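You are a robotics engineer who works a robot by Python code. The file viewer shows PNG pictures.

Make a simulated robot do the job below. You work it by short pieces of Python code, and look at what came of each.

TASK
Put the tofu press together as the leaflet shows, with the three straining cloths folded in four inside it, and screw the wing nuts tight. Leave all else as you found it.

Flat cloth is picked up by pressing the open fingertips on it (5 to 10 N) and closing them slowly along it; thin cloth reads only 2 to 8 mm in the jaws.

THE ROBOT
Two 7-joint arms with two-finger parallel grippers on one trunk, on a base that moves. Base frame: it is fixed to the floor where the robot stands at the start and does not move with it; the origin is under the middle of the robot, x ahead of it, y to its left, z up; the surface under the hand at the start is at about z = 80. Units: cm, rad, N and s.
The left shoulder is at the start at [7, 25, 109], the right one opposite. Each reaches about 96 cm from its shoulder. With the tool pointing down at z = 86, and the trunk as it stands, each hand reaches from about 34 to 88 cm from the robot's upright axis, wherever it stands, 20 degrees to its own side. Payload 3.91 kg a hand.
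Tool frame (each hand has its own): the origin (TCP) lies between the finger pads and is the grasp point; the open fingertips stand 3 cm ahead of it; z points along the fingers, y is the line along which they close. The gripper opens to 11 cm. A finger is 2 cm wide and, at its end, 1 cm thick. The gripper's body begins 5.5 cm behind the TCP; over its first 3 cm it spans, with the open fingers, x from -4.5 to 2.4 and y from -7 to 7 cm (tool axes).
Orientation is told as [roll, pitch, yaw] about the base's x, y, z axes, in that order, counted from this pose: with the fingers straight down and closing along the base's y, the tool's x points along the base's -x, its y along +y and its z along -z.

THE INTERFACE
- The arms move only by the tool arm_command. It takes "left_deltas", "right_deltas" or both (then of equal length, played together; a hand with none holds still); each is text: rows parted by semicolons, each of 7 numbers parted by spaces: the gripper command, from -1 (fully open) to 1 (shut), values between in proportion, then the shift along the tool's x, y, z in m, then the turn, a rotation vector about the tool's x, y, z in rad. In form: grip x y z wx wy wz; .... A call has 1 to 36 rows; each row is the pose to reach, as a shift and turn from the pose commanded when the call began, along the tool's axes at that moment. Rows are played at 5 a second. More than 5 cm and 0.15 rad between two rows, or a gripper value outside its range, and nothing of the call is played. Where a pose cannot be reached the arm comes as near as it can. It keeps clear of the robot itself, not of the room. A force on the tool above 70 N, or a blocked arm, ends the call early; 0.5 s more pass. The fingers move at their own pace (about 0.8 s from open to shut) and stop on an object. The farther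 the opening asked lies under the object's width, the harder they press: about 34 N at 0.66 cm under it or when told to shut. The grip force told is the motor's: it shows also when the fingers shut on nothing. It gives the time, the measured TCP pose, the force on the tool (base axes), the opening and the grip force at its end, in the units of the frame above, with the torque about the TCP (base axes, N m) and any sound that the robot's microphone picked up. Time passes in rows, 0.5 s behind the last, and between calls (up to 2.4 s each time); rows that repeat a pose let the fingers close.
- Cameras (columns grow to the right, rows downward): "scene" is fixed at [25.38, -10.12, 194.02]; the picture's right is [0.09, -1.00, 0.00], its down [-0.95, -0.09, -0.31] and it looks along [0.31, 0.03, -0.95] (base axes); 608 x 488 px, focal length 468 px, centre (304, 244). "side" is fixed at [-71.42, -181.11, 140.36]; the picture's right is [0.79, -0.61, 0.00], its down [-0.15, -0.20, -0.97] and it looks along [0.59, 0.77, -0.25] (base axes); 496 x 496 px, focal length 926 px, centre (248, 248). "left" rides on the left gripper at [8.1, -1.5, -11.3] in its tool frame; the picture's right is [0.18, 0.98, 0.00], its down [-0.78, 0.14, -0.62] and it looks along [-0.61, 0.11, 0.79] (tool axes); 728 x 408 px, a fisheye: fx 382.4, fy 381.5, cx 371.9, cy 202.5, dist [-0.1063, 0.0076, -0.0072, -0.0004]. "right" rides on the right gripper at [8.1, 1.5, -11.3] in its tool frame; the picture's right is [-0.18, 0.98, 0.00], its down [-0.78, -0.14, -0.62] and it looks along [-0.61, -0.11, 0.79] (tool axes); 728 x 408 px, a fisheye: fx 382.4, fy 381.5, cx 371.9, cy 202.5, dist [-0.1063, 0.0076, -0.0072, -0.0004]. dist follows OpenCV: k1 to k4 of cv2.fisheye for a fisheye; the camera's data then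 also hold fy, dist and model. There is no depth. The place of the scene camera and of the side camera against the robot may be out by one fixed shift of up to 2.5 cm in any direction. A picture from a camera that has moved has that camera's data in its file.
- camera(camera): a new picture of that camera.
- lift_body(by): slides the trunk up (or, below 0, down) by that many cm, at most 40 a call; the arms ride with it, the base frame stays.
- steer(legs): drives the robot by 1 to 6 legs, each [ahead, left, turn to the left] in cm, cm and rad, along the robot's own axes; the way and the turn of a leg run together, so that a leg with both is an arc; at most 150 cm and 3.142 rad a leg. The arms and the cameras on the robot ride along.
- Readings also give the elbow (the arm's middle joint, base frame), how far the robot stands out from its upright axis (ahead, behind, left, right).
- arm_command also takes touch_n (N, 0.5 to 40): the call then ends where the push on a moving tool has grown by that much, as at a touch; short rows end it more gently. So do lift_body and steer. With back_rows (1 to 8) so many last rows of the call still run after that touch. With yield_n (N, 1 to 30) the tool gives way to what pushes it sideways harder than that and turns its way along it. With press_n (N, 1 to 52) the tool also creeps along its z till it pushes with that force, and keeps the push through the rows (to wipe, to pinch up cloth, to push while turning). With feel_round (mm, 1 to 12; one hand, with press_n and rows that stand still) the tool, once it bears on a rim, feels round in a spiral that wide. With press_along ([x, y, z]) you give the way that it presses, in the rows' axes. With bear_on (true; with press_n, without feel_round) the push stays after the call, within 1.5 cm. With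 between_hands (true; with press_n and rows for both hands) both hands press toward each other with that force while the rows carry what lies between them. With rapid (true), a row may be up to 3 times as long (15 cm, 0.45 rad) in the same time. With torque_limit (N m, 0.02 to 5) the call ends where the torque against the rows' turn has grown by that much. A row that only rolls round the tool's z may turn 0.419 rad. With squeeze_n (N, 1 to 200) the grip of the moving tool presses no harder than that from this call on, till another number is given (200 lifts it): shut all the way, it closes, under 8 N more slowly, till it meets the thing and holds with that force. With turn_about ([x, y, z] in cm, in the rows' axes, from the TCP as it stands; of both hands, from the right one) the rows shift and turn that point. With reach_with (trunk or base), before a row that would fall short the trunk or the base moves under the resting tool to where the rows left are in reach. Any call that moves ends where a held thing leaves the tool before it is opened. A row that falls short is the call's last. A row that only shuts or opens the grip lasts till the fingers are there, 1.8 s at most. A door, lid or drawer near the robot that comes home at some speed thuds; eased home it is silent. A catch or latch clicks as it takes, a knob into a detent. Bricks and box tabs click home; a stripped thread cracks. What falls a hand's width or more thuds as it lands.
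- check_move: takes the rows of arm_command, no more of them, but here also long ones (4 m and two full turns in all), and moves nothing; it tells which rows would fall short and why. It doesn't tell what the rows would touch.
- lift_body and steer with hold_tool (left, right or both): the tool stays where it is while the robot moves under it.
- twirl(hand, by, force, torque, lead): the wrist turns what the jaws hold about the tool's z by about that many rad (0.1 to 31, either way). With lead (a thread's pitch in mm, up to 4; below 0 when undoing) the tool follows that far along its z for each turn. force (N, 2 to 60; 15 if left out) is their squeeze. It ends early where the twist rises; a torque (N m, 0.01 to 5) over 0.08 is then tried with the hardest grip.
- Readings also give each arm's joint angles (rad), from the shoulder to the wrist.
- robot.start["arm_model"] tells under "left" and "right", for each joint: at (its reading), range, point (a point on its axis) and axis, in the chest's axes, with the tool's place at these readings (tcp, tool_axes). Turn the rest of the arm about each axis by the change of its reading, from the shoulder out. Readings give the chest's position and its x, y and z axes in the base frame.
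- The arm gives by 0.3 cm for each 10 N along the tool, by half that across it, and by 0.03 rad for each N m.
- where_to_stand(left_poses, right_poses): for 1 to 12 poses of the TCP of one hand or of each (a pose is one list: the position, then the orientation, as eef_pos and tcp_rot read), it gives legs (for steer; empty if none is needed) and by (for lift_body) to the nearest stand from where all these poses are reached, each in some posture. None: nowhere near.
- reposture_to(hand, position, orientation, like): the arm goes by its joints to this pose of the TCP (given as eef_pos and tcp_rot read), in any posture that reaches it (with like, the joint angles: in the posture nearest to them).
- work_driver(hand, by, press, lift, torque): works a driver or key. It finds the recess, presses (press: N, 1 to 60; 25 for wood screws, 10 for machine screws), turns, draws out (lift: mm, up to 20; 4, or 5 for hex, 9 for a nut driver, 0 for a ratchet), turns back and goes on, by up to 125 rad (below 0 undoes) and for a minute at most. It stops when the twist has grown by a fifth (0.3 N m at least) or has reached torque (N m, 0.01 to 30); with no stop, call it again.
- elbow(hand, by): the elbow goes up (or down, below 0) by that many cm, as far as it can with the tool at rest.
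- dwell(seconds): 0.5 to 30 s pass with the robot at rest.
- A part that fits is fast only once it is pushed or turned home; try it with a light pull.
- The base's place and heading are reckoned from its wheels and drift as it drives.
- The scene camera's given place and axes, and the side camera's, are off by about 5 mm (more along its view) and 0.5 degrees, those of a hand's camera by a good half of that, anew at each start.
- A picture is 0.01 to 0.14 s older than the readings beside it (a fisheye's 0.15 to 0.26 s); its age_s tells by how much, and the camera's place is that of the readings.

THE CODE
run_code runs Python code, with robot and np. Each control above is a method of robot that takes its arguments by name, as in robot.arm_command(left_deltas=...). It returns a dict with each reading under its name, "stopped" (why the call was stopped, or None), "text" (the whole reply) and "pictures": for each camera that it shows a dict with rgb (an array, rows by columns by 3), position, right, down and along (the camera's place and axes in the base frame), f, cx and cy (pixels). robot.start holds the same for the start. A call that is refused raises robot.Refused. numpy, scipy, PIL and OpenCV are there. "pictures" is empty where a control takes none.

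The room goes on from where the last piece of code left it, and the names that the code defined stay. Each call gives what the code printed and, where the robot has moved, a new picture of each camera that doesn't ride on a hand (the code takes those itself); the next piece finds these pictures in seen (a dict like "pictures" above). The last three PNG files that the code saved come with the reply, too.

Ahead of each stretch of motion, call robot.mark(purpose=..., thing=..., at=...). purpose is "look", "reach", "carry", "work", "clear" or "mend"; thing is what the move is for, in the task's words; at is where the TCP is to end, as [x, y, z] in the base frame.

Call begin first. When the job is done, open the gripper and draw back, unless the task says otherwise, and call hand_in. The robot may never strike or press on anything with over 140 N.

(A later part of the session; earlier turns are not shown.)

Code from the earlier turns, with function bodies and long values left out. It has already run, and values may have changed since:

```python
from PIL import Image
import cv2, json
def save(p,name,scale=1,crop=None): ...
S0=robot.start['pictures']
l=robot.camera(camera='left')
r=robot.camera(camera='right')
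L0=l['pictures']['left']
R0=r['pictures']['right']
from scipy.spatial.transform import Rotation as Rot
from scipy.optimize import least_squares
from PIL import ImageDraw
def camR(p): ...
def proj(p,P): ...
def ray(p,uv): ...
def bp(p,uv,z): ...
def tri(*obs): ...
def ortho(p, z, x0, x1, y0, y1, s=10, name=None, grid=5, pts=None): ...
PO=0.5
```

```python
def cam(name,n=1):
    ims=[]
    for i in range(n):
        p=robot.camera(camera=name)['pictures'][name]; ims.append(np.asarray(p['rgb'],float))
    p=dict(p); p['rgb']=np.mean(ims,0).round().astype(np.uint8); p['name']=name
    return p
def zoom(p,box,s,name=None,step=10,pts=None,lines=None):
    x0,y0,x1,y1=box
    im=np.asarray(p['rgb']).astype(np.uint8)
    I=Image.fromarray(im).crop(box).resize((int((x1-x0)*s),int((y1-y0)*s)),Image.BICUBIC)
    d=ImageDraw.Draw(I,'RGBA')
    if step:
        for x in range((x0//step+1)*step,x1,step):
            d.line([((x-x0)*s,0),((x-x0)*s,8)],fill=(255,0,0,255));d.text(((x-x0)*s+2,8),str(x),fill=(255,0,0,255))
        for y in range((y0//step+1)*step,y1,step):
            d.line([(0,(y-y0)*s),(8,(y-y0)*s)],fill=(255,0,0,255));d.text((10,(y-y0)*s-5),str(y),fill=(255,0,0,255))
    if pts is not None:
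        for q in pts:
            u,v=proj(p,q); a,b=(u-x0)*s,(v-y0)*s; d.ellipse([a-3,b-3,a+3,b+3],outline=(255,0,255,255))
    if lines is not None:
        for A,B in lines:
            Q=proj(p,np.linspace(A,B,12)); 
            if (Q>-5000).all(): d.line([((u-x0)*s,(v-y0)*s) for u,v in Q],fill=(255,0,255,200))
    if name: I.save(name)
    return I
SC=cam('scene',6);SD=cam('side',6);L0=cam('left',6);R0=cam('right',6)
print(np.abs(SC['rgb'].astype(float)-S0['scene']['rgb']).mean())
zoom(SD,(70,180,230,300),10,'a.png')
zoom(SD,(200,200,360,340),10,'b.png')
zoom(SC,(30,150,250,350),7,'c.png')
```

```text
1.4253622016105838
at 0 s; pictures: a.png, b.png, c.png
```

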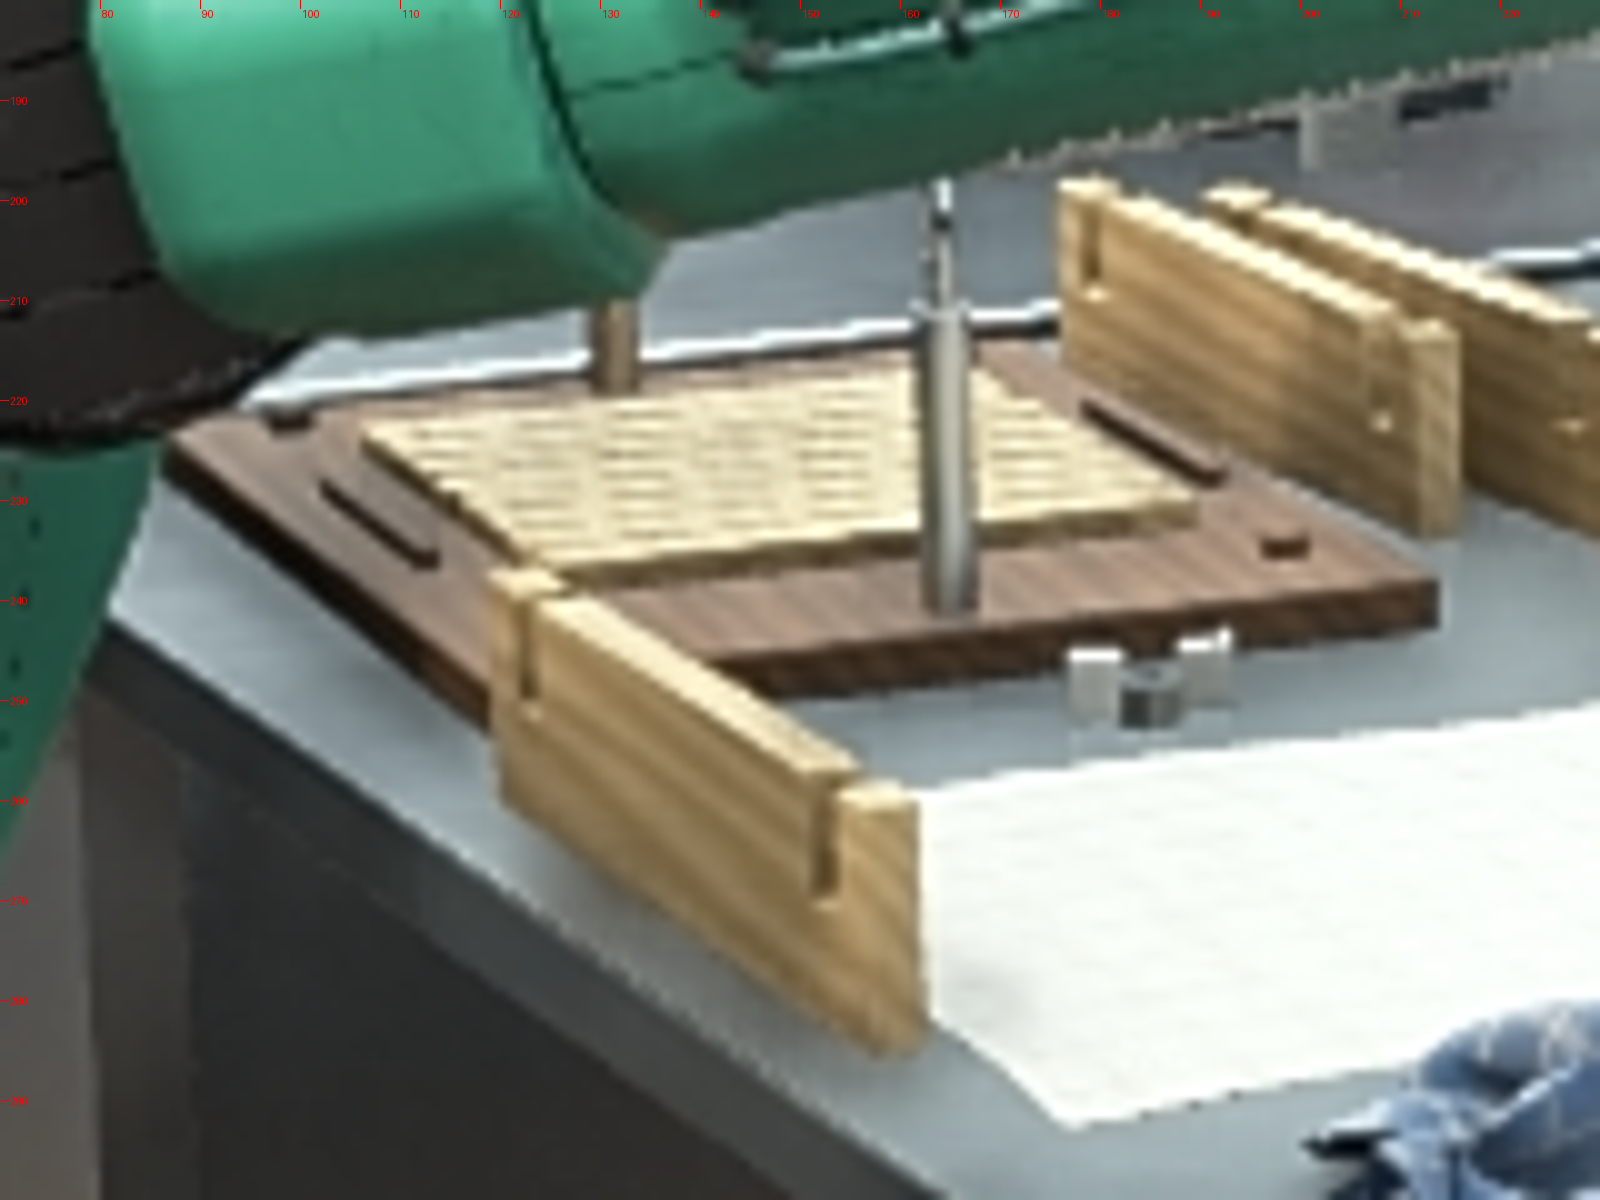

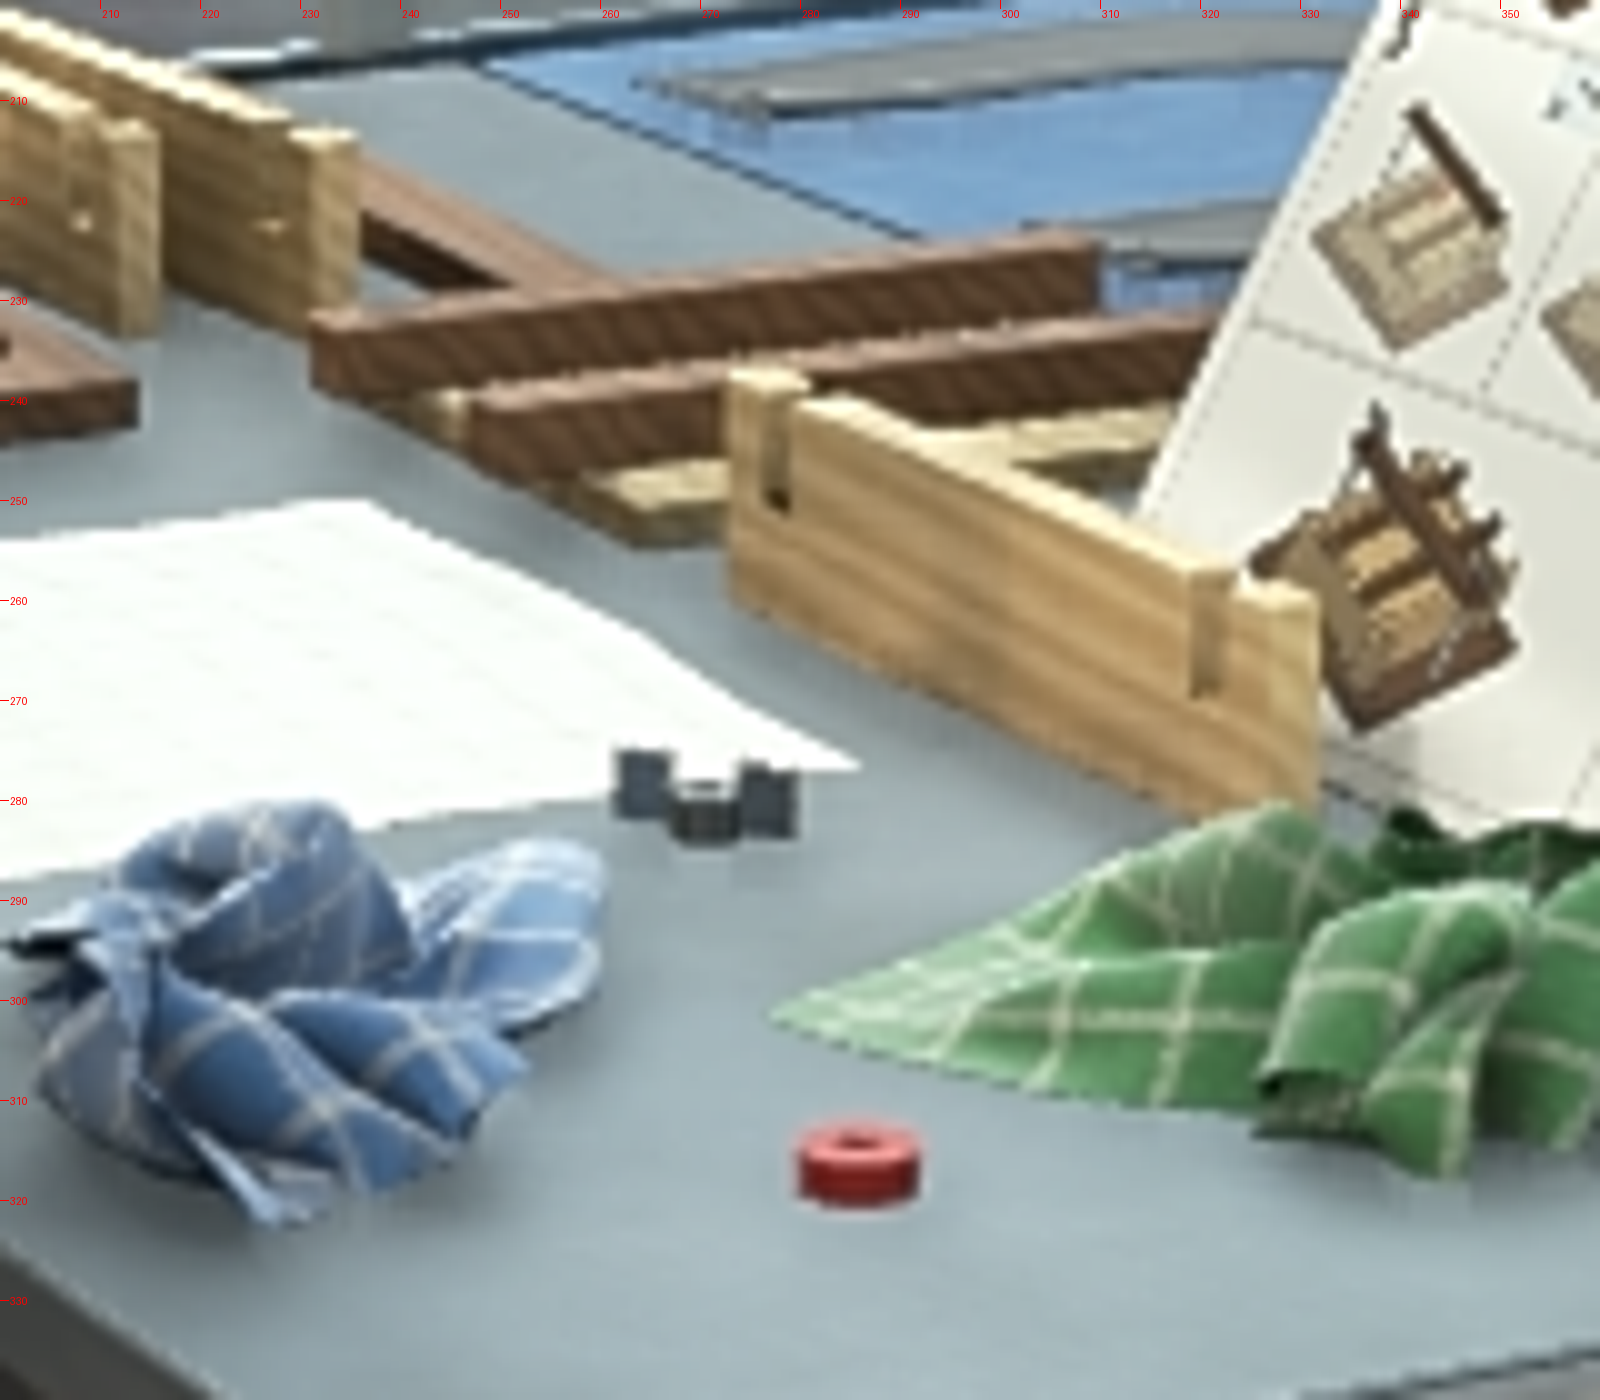

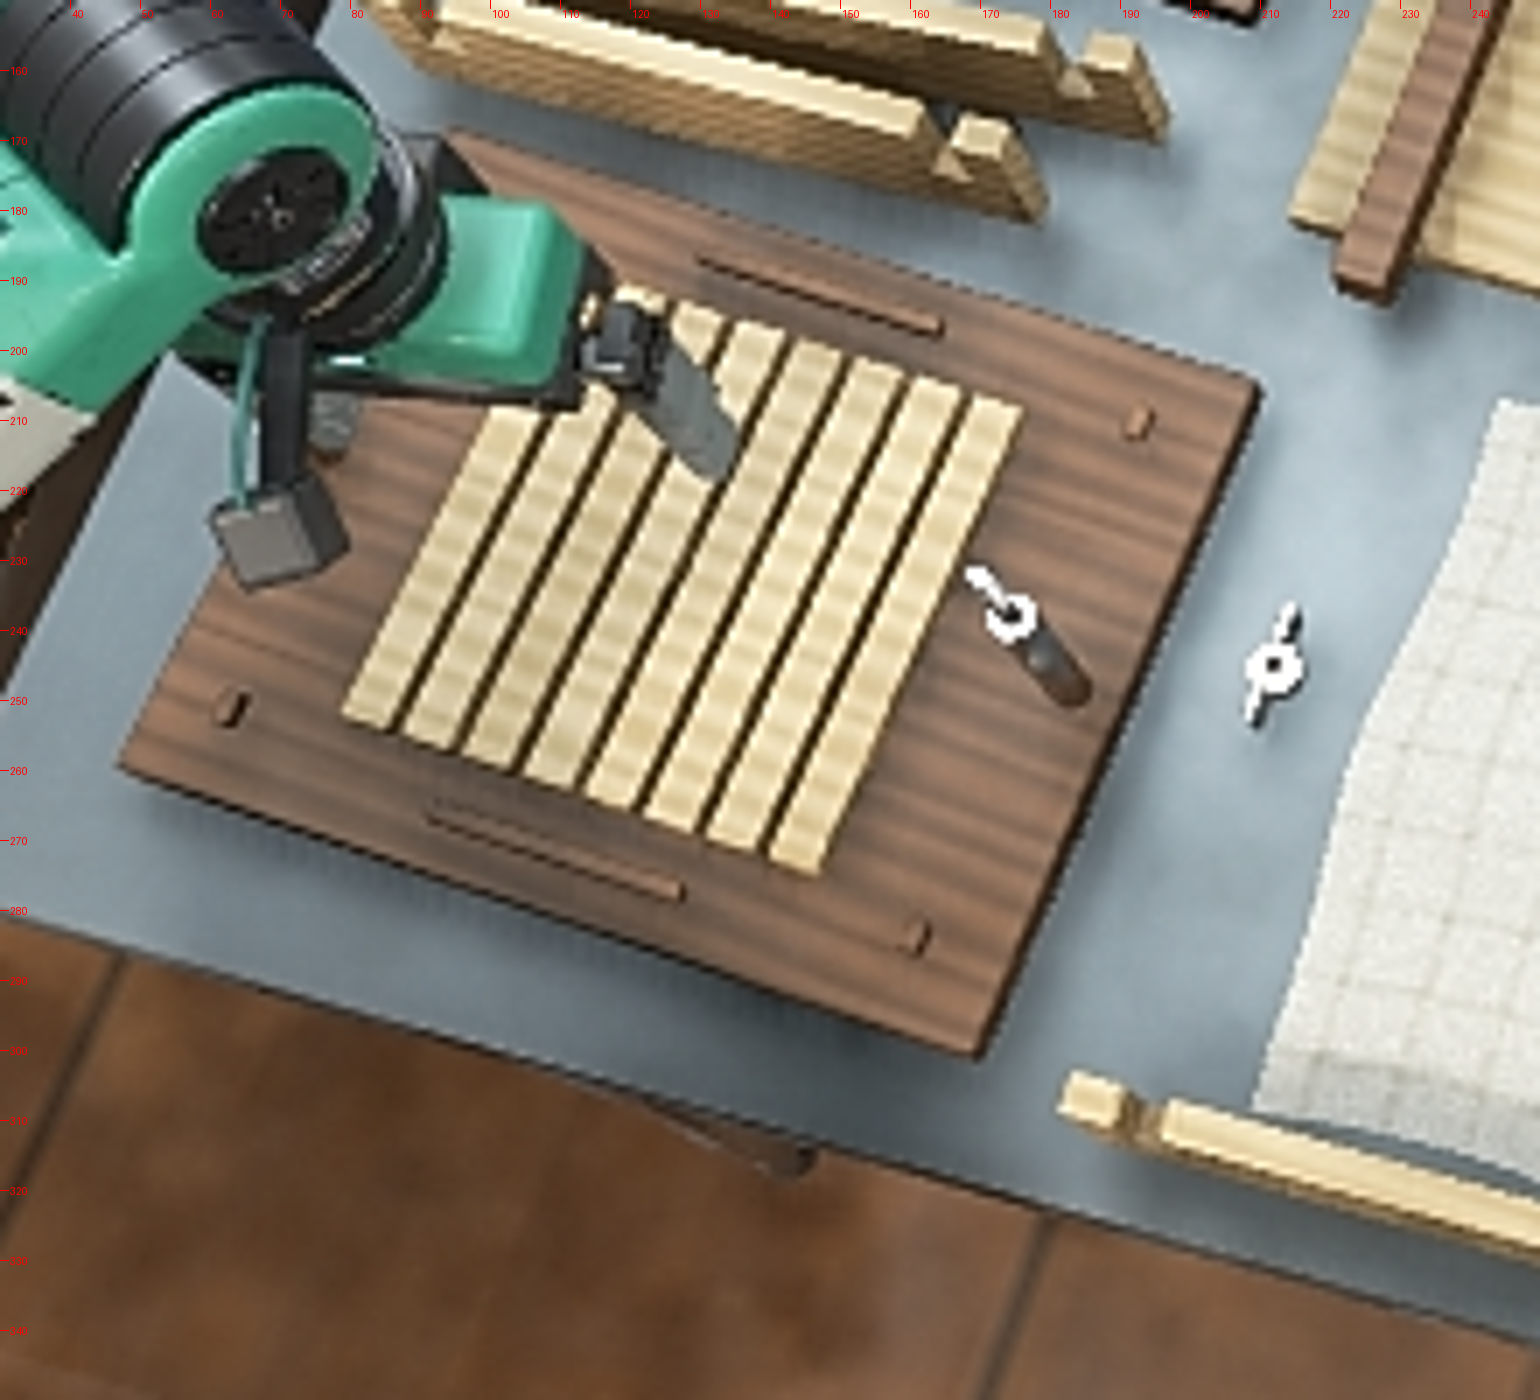

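```python
zoom(L0,(0,0,370,280),4,'a.png',20)
zoom(L0,(360,0,728,280),4,'b.png',20)
zoom(R0,(360,0,728,280),4,'c.png',20)
```

```text
at 0 s; pictures: a.png, b.png, c.png
```

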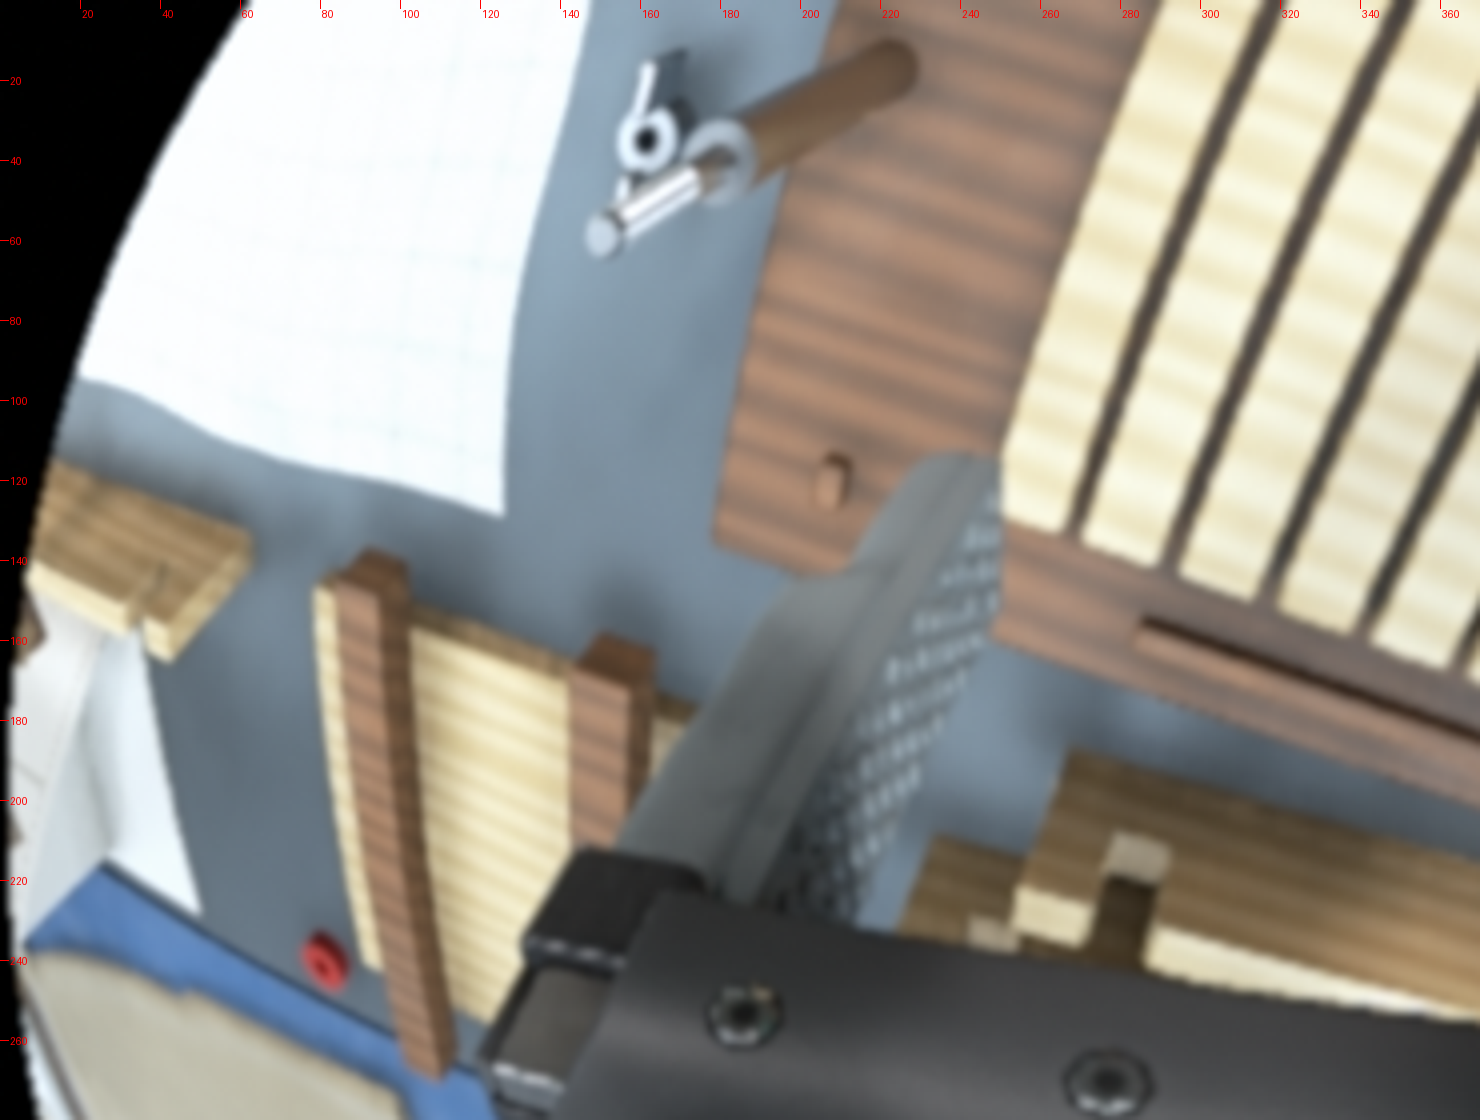

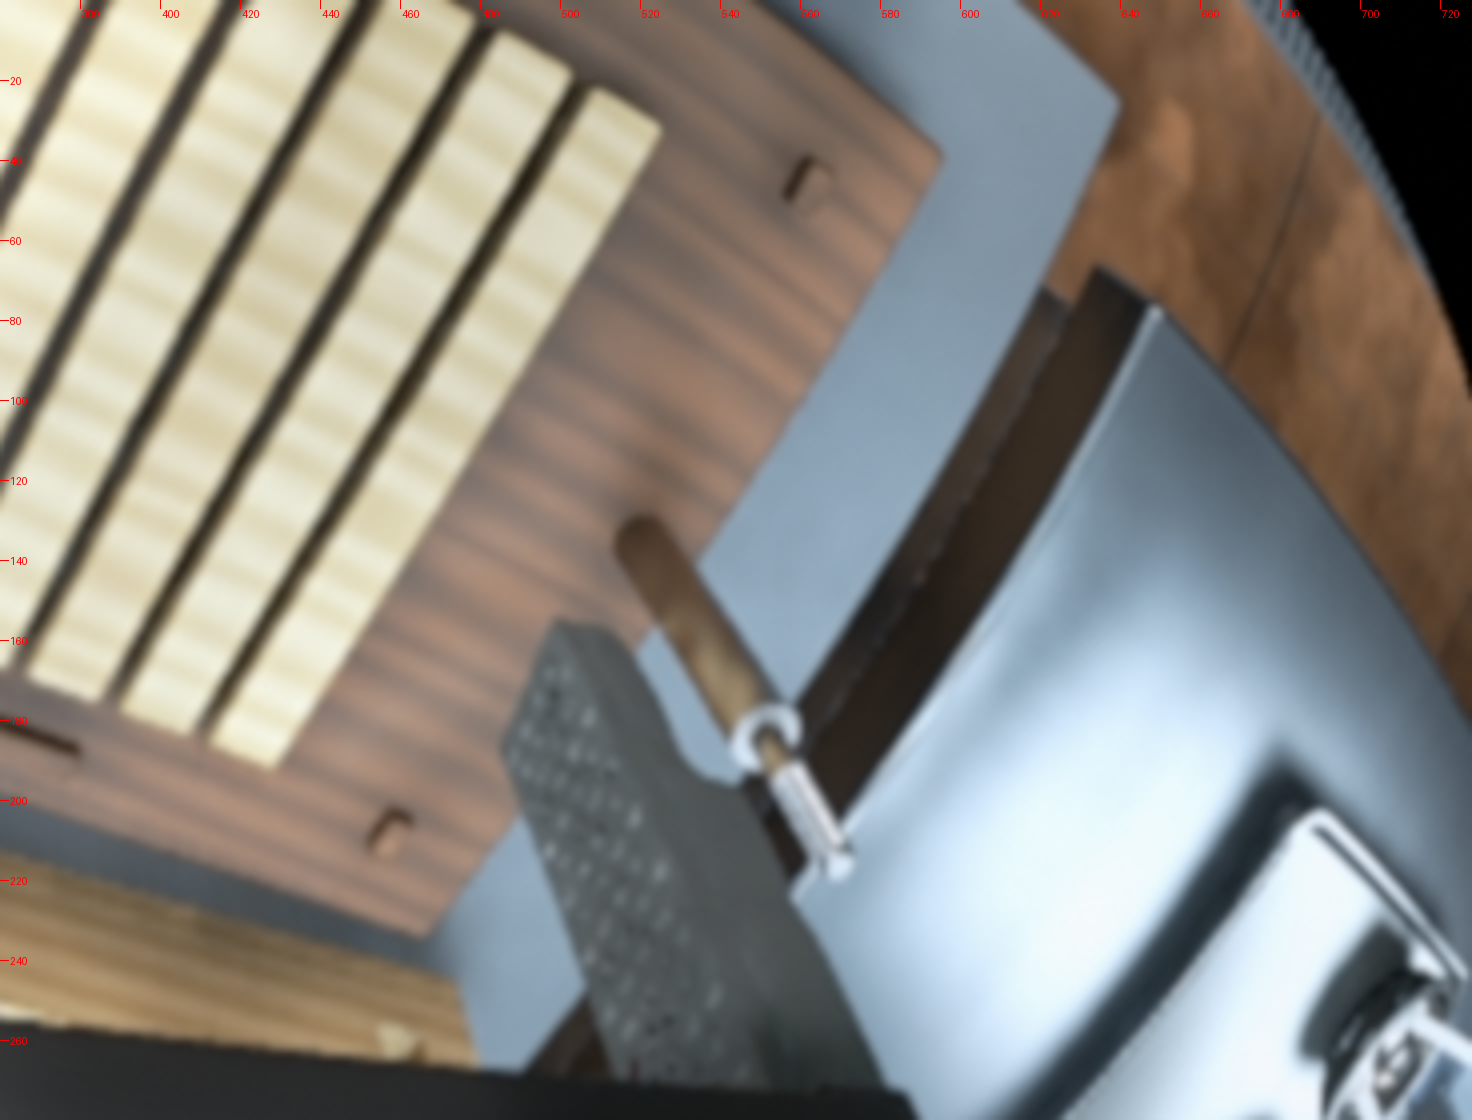

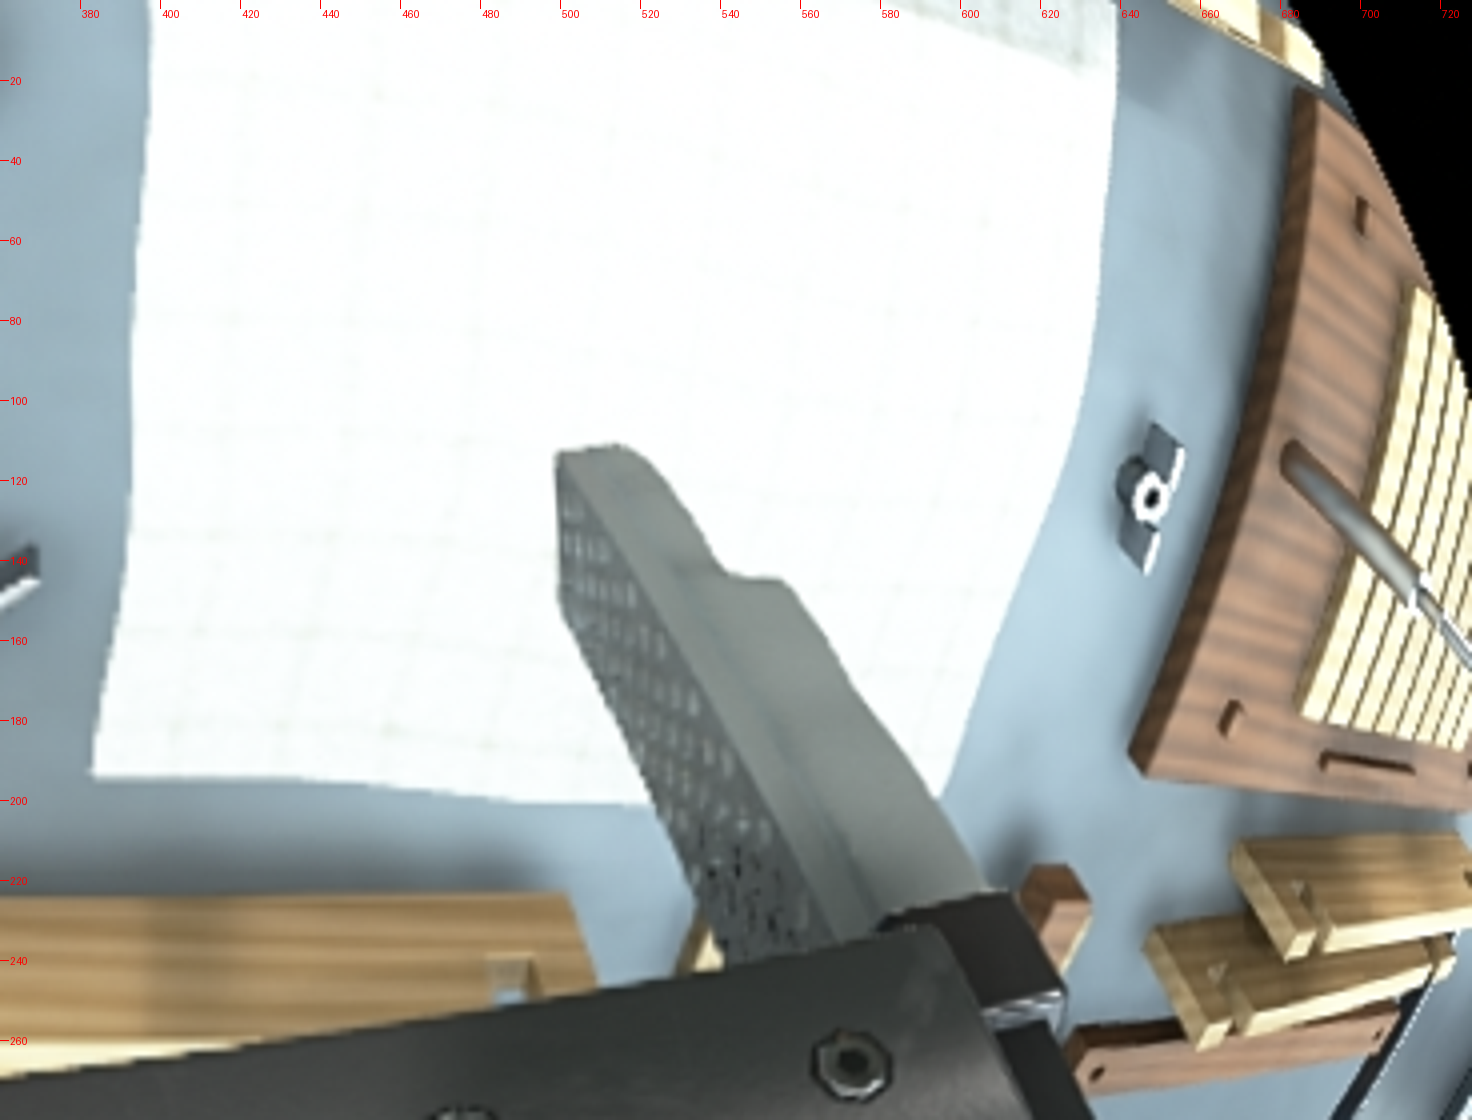

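```python
zoom(R0,(100,0,400,280),5,'a.png',20)
zoom(SC,(70,95,330,215),6,'b.png')
zoom(SC,(170,180,460,380),5,'c.png')
```

```text
at 0 s; pictures: a.png, b.png, c.png
```

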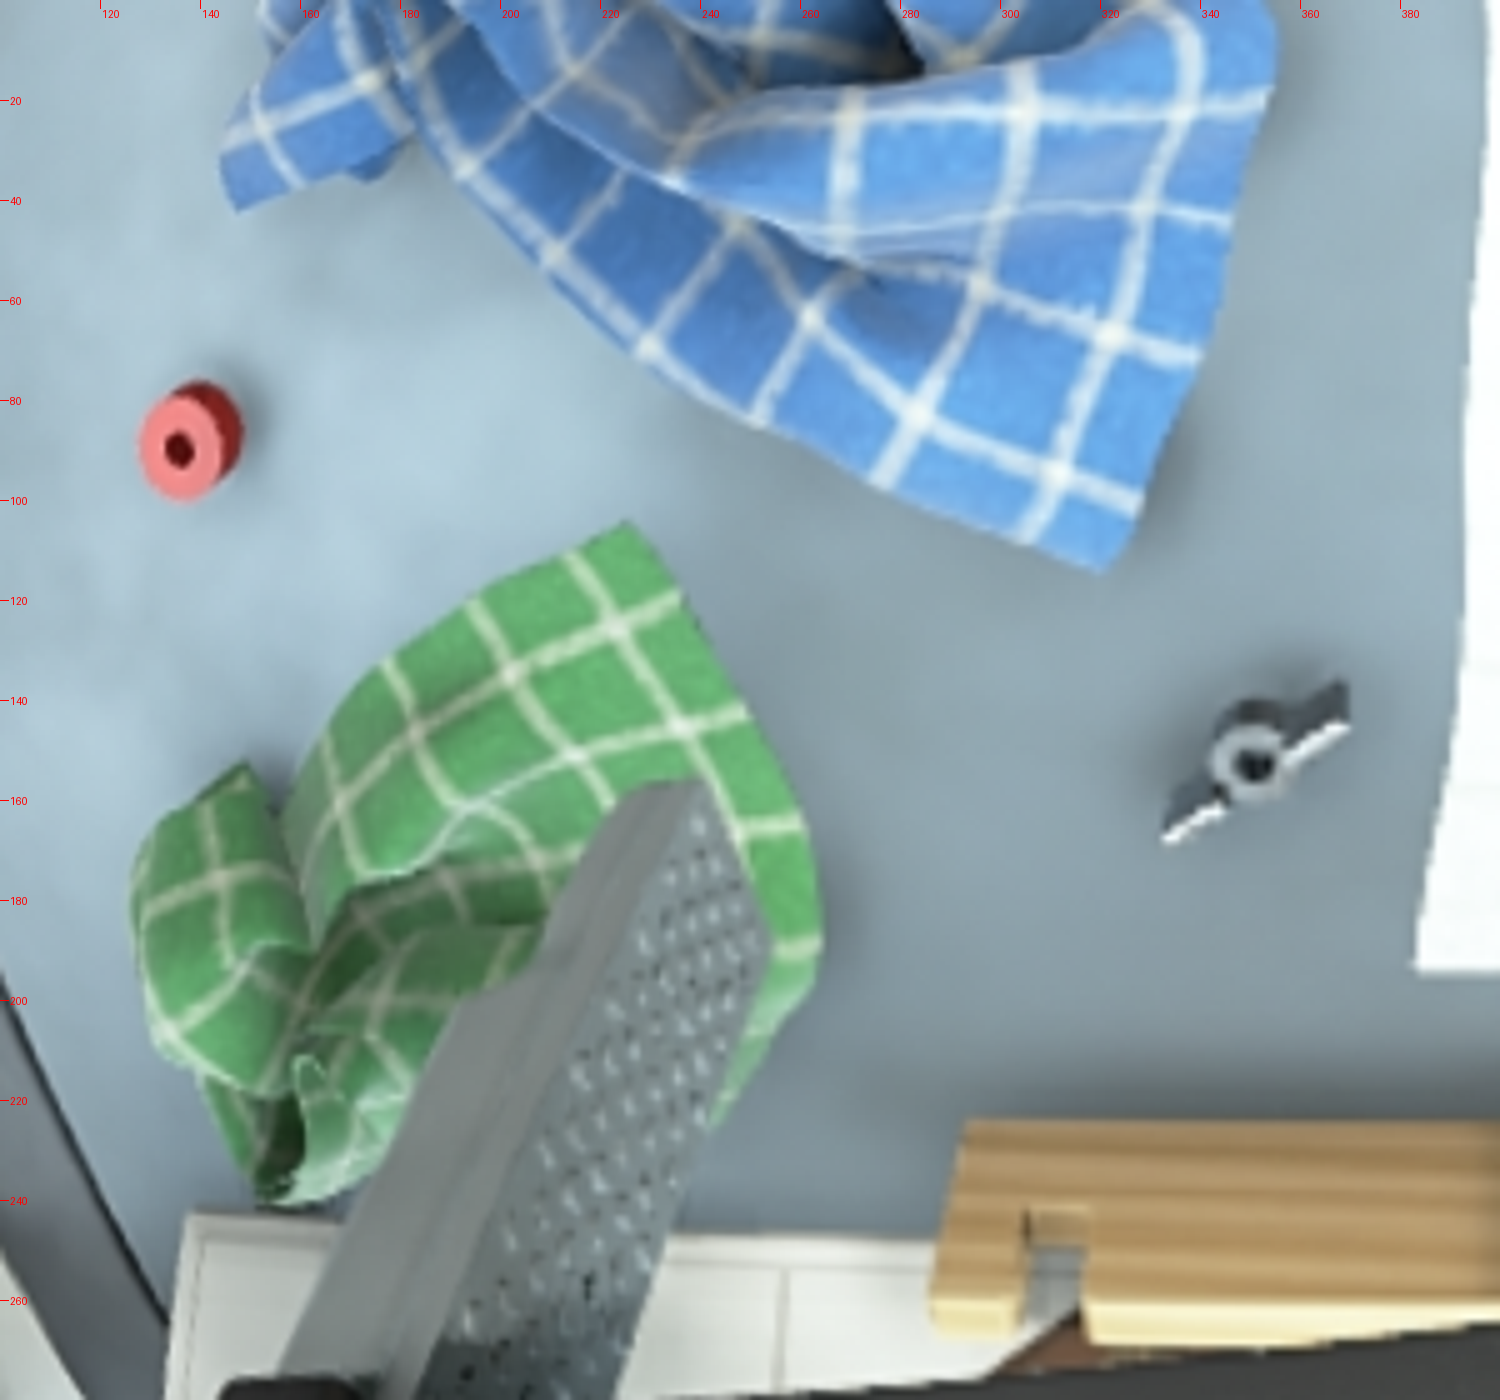

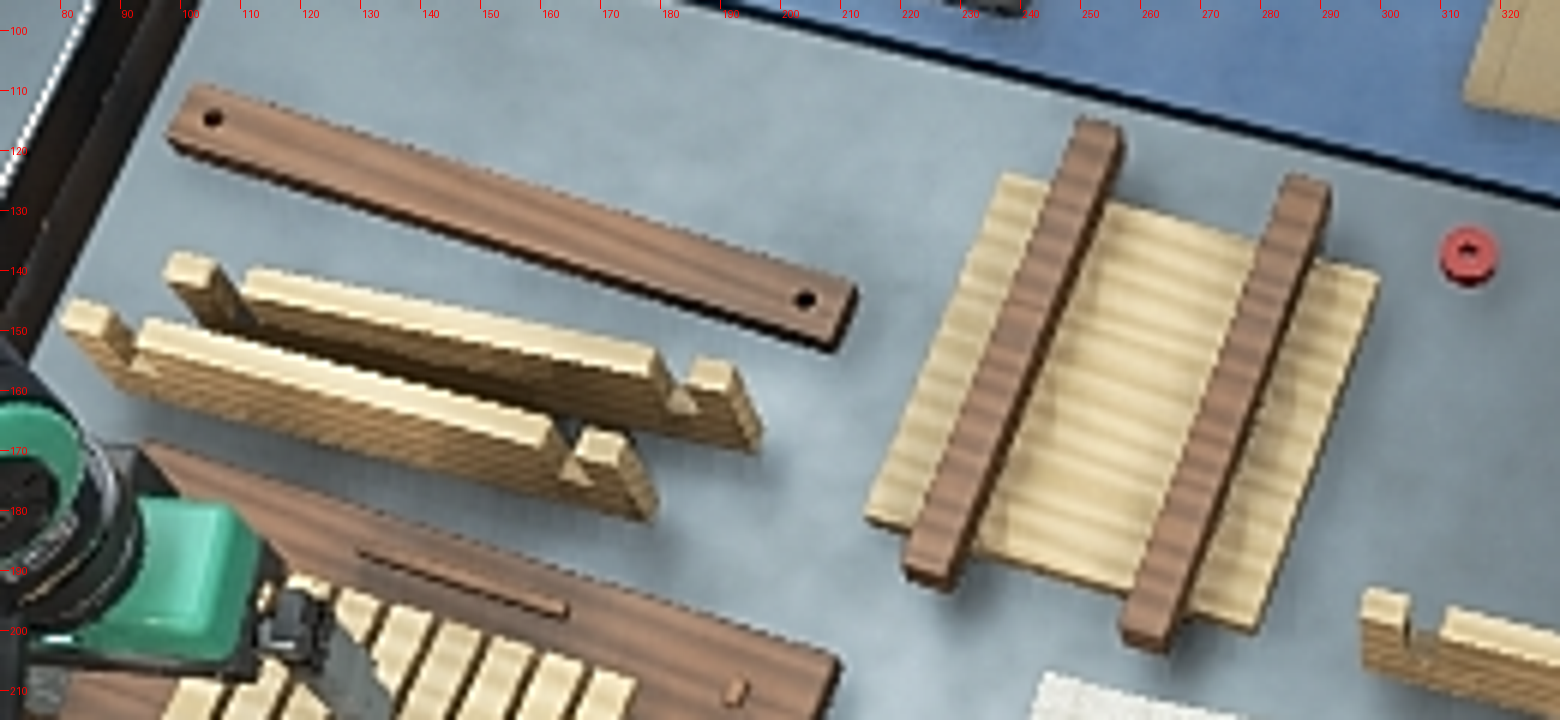

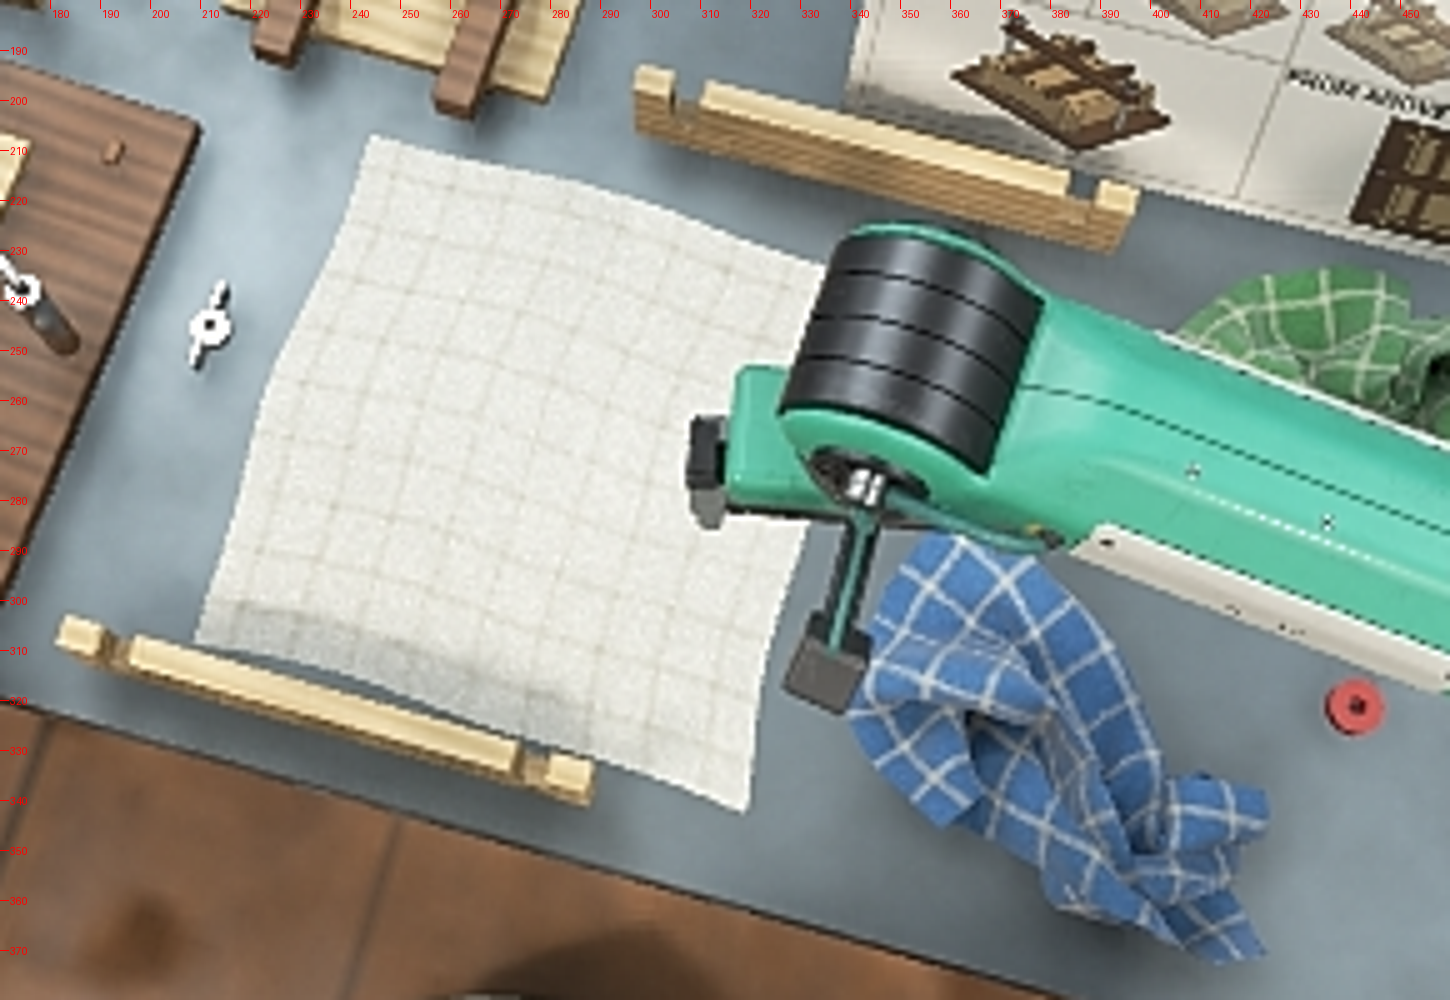

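```python
OBS={
'bFR':dict(sc=(209.4,204.3),sd=(214,238),L=(178.2,135.8),R=(647,193.8)),
'bFRb':dict(sd=(214,242.8),R=(642,188)),
'bNR':dict(sc=(169.7,300.5),R=(689,24.2)),
'bNL':dict(sc=(46.7,259.3),sd=(86.2,224),L=(596.2,38.2)),
'bFL':dict(sc=(94.6,168.3),L=(466.2,235)),
'sFR':dict(sc=(176.1,208.3),sd=(189.5,230),R=(686.2,178.8)),
'sNR':dict(sc=(146.9,275),R=(714.5,72)),
'sNL':dict(sc=(78.7,251.7),sd=(106,223),L=(525.5,31.8)),
'pRt':dict(sc=(169.3,232.1),L=(150.2,58.8)),
'pRs':dict(sc=(174.4,237.9),sd=(164,211),L=(180,40.5),R=(715,148)),
'nut1':dict(sc=(211.9,244.9),sd=(185,247.5),L=(161.5,35.2),R=(648,124.5)),
'nut2':dict(sd=(270.5,278.5),R=(351,153)),
'wFL':dict(sc=(244.1,206.9),sd=(236.5,250),L=(126,129.2)),
'wFR':dict(sd=(286.2,276.8),R=(383,193.8)),
'wNR':dict(sc=(319.4,342.2),sd=(177.5,292.8)),
'stFR':dict(sc=(192.6,210),sd=(198.5,233.7),L=(207.5,122),R=(668.5,180)),
'stNL':dict(sc=(62.4,250.9),L=(563.8,46.8)),
'red1':dict(sc=(441.6,321.2),sd=(285.8,314),R=(135.8,90)),
'red2':dict(sc=(314.7,136.7),L=(80.5,241)),
'barR':dict(sc=(204.2,144.8),R=(634.2,268.2)),
'barL':dict(sc=(105.5,114.7),R=(704.5,258.8)),
'Abr':dict(sc=(178.3,182),sd=(211.8,233.8),L=(267,186.2),R=(670,210.5)),
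'Bbr':dict(sc=(195.8,170.7),L=(233.8,208.8),R=(649.2,231.8)),
'Cbl':dict(sc=(297,206),sd=(272.8,260.3),L=(62.5,133.8),R=(501.8,223.2)),
'Cbr':dict(sc=(393,230.4),R=(293.4,224)),
'gc':dict(sd=(276.8,301.5),R=(225.4,104)),
}
CAM0=dict(sc=SC,sd=SD,L=L0,R=R0)
def adj(p,dt,dr):
    q=dict(p); M=Rot.from_rotvec(dr).as_matrix()
    q['position']=np.asarray(p['position'])+dt
    for k in('right','down','along'): q[k]=M@np.asarray(p[k])
    return q
names=list(OBS);cn=list(CAM0)
X0=np.array([tri(*[(CAM0[c],uv) for c,uv in OBS[n].items()])[0] for n in names])
def res(x):
    cs={c:adj(CAM0[c],x[6*i:6*i+3],x[6*i+3:6*i+6]) for i,c in enumerate(cn)}
    X=x[24:].reshape(-1,3);r=[]
    for n,P in zip(names,X):
        for c,uv in OBS[n].items(): r+=list((proj(cs[c],P)-uv)/(0.5 if c in('sc','sd') else 0.8))
    for i,c in enumerate(cn):
        r+=list(x[6*i:6*i+3]/(1.5 if c in('sc','sd') else 0.35))+list(x[6*i+3:6*i+6]/(0.009 if c in('sc','sd') else 0.006))
    zs=[X[names.index(n)][2] for n in('bFRb','Abr','Bbr','Cbl','Cbr')]
    r+=list((np.array(zs)-np.mean(zs))/0.05)
    zs=[X[names.index(n)][2] for n in('bFR','bNR','bNL','bFL')]
    r+=list((np.array(zs)-np.mean(zs))/0.05)
    return np.array(r)
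sol=least_squares(res,np.r_[np.zeros(24),X0.ravel()],loss='soft_l1')
x=sol.x
for i,c in enumerate(cn): print(c,x[6*i:6*i+3],np.degrees(x[6*i+3:6*i+6]))
CAL={c:(x[6*i:6*i+3].copy(),x[6*i+3:6*i+6].copy()) for i,c in enumerate(cn)}
cs={c:adj(CAM0[c],*CAL[c]) for c in cn}
PT=dict(zip(names,x[24:].reshape(-1,3)))
for n in names: print(n,PT[n],{c:np.round(proj(cs[c],PT[n])-uv,1).tolist() for c,uv in OBS[n].items()})
```

```text
sc [-0.7  -1.21  0.8 ] [ 0.11  0.23 -0.21]
sd [0.01 0.15 0.85] [ 0.14  0.29 -0.28]
L [-0.05 -0.06 -0.11] [0.01 0.16 0.16]
R [0.09 0.1  0.03] [-0.39 -0.42  0.02]
bFR [69.59 17.6  82.07] {'sc': [0.0, -0.1], 'sd': [-0.1, -0.0], 'L': [0.2, -0.3], 'R': [-0.5, 0.2]}
bFRb [69.8  17.86 80.44] {'sd': [0.1, 0.7], 'R': [0.3, 0.1]}
bNR [43.63 23.5  82.06] {'sc': [-0.1, -0.1], 'R': [-0.4, -0.1]}
bNL [51.31 56.03 82.05] {'sc': [0.1, -0.2], 'sd': [-0.4, -0.9], 'L': [-0.1, -0.1]}
bFL [77.23 49.84 82.06] {'sc': [-0.3, -0.2], 'L': [-0.3, -0.3]}
sFR [67.21 25.72 83.22] {'sc': [-0.2, 0.1], 'sd': [0.1, -0.2], 'R': [-0.7, -0.1]}
sNR [49.16 29.62 83.7 ] {'sc': [0.0, -0.3], 'R': [0.2, -0.5]}
sNL [53.6  47.91 83.16] {'sc': [0.0, 0.1], 'sd': [0.4, 0.0], 'L': [0.2, -0.1]}
pRt [57.03 22.48 94.46] {'sc': [-0.0, 0.2], 'L': [0.0, 0.1]}
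pRs [57.03 22.47 90.36] {'sc': [-0.2, 0.1], 'sd': [0.1, 0.2], 'L': [-0.1, 0.1], 'R': [0.0, -0.1]}
nut1 [58.76 15.44 81.49] {'sc': [0.0, 0.1], 'sd': [0.1, 0.3], 'L': [-0.1, -0.1], 'R': [0.5, 0.2]}
nut2 [ 57.95 -21.17  81.56] {'sd': [0.1, -0.1], 'R': [0.0, -0.2]}
wFL [70.42  8.76 80.31] {'sc': [0.2, -0.4], 'sd': [-0.5, 0.1], 'L': [0.0, -0.0]}
wFR [ 64.47 -19.04  80.32] {'sd': [0.1, -0.1], 'R': [0.0, -0.2]}
wNR [ 37.06 -13.72  80.3 ] {'sc': [0.1, -0.2], 'sd': [-0.2, 0.0]}
stFR [67.28 21.51 82.81] {'sc': [-0.1, 0.1], 'sd': [0.1, 0.2], 'L': [-0.0, -0.3], 'R': [0.2, 0.7]}
stNL [53.66 52.43 82.44] {'sc': [0.0, 0.0], 'L': [0.0, 0.0]}
red1 [ 44.52 -42.75  81.34] {'sc': [0.2, -0.2], 'sd': [0.1, -0.2], 'R': [0.2, -0.8]}
red2 [92.16 -8.11 81.33] {'sc': [0.1, 0.3], 'L': [0.2, 0.4]}
barR [86.97 21.74 81.64] {'sc': [0.0, -0.0], 'R': [0.0, -0.0]}
barL [93.84 50.54 81.84] {'sc': [-0.0, 0.0], 'R': [-0.0, 0.0]}
Abr [75.77 27.28 80.44] {'sc': [0.0, 0.3], 'sd': [0.0, 0.2], 'L': [0.1, 0.8], 'R': [-0.2, -0.6]}
Bbr [79.63 23.17 80.44] {'sc': [-0.1, -0.1], 'L': [-0.0, -0.0], 'R': [-0.2, -0.2]}
Cbl [71.64 -5.16 80.42] {'sc': [0.3, 0.3], 'sd': [0.1, -0.7], 'L': [0.2, -0.3], 'R': [0.4, 0.5]}
Cbr [ 67.   -30.43  80.43] {'sc': [-0.2, 0.3], 'R': [-0.1, 0.5]}
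gc [ 50.14 -32.85  80.38] {'sd': [-0.3, 0.1], 'R': [-0.1, 0.4]}
at 0 s; pictures: none, as the robot has not moved
```

```python
def plane(p,O,e1,e2,r1,r2,s,name=None,grid=1,lab=1):
    # picture: right=e1, up=e2
    O,e1,e2=map(lambda v:np.asarray(v,float),(O,e1,e2))
    a=r1[0]+(np.arange(int((r1[1]-r1[0])*s))+.5)/s; b=r2[1]-(np.arange(int((r2[1]-r2[0])*s))+.5)/s
    A,B=np.meshgrid(a,b)
    uv=proj(p,O+A[...,None]*e1+B[...,None]*e2).astype(np.float32)
    im=cv2.remap(np.asarray(p['rgb']).astype(np.uint8),uv[...,0]-PO,uv[...,1]-PO,cv2.INTER_CUBIC)
    I=Image.fromarray(im);d=ImageDraw.Draw(I,'RGBA')
    if grid:
        for k in range(int(np.ceil(r1[0]/grid)),int(r1[1]/grid)+1):
            X=(k*grid-r1[0])*s; d.line([(X,0),(X,I.height)],fill=(255,0,0,110 if k%5==0 else 40))
            if k%lab==0:d.text((X+2,2),'%g'%(k*grid),fill=(255,0,0,255))
        for k in range(int(np.ceil(r2[0]/grid)),int(r2[1]/grid)+1):
            Y=(r2[1]-k*grid)*s; d.line([(0,Y),(I.width,Y)],fill=(255,0,0,110 if k%5==0 else 40))
            if k%lab==0:d.text((2,Y),'%g'%(k*grid),fill=(255,0,0,255))
    if name:I.save(name)
    return I
def stack(Is,name,horiz=False):
    if horiz:
        W=sum(i.width for i in Is);H=max(i.height for i in Is)
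    else: W=max(i.width for i in Is);H=sum(i.height for i in Is)
    J=Image.new('RGB',(W,H));o=0
    for i in Is:
        J.paste(i,(o,0) if horiz else (0,o)); o+=i.width if horiz else i.height
    J.save(name); return J
Z=np.array([0,0,1.])
def ax(deg): t=np.radians(deg); return np.array([np.cos(t),np.sin(t),0]),np.array([-np.sin(t),np.cos(t),0])
PC=np.mean([PT[k] for k in('bFR','bNR','bNL','bFL')],0); PYAW=-13.1
pa,pb=ax(PYAW)
plane(cs['L'],[PC[0],PC[1],83.0],-pb,pa,(-18,18),(-14,14),42,'a.png')
plane(cs['sc'],[PC[0],PC[1],83.0],-pb,pa,(-18,18),(-14,14),42,'b.png')
e=PT['Cbr']-PT['Cbl'];e[2]=0;print(np.linalg.norm(e));e/=np.linalg.norm(e)
stack([plane(cs[c],PT['Cbl'],e,Z,(-2,28),(-1,8),50) for c in('R','sd','sc')],'c.png')
print(PC)
```

```text
25.69098890232949
[60.44 36.74 82.06]
at 0 s; pictures: a.png, b.png, c.png
```

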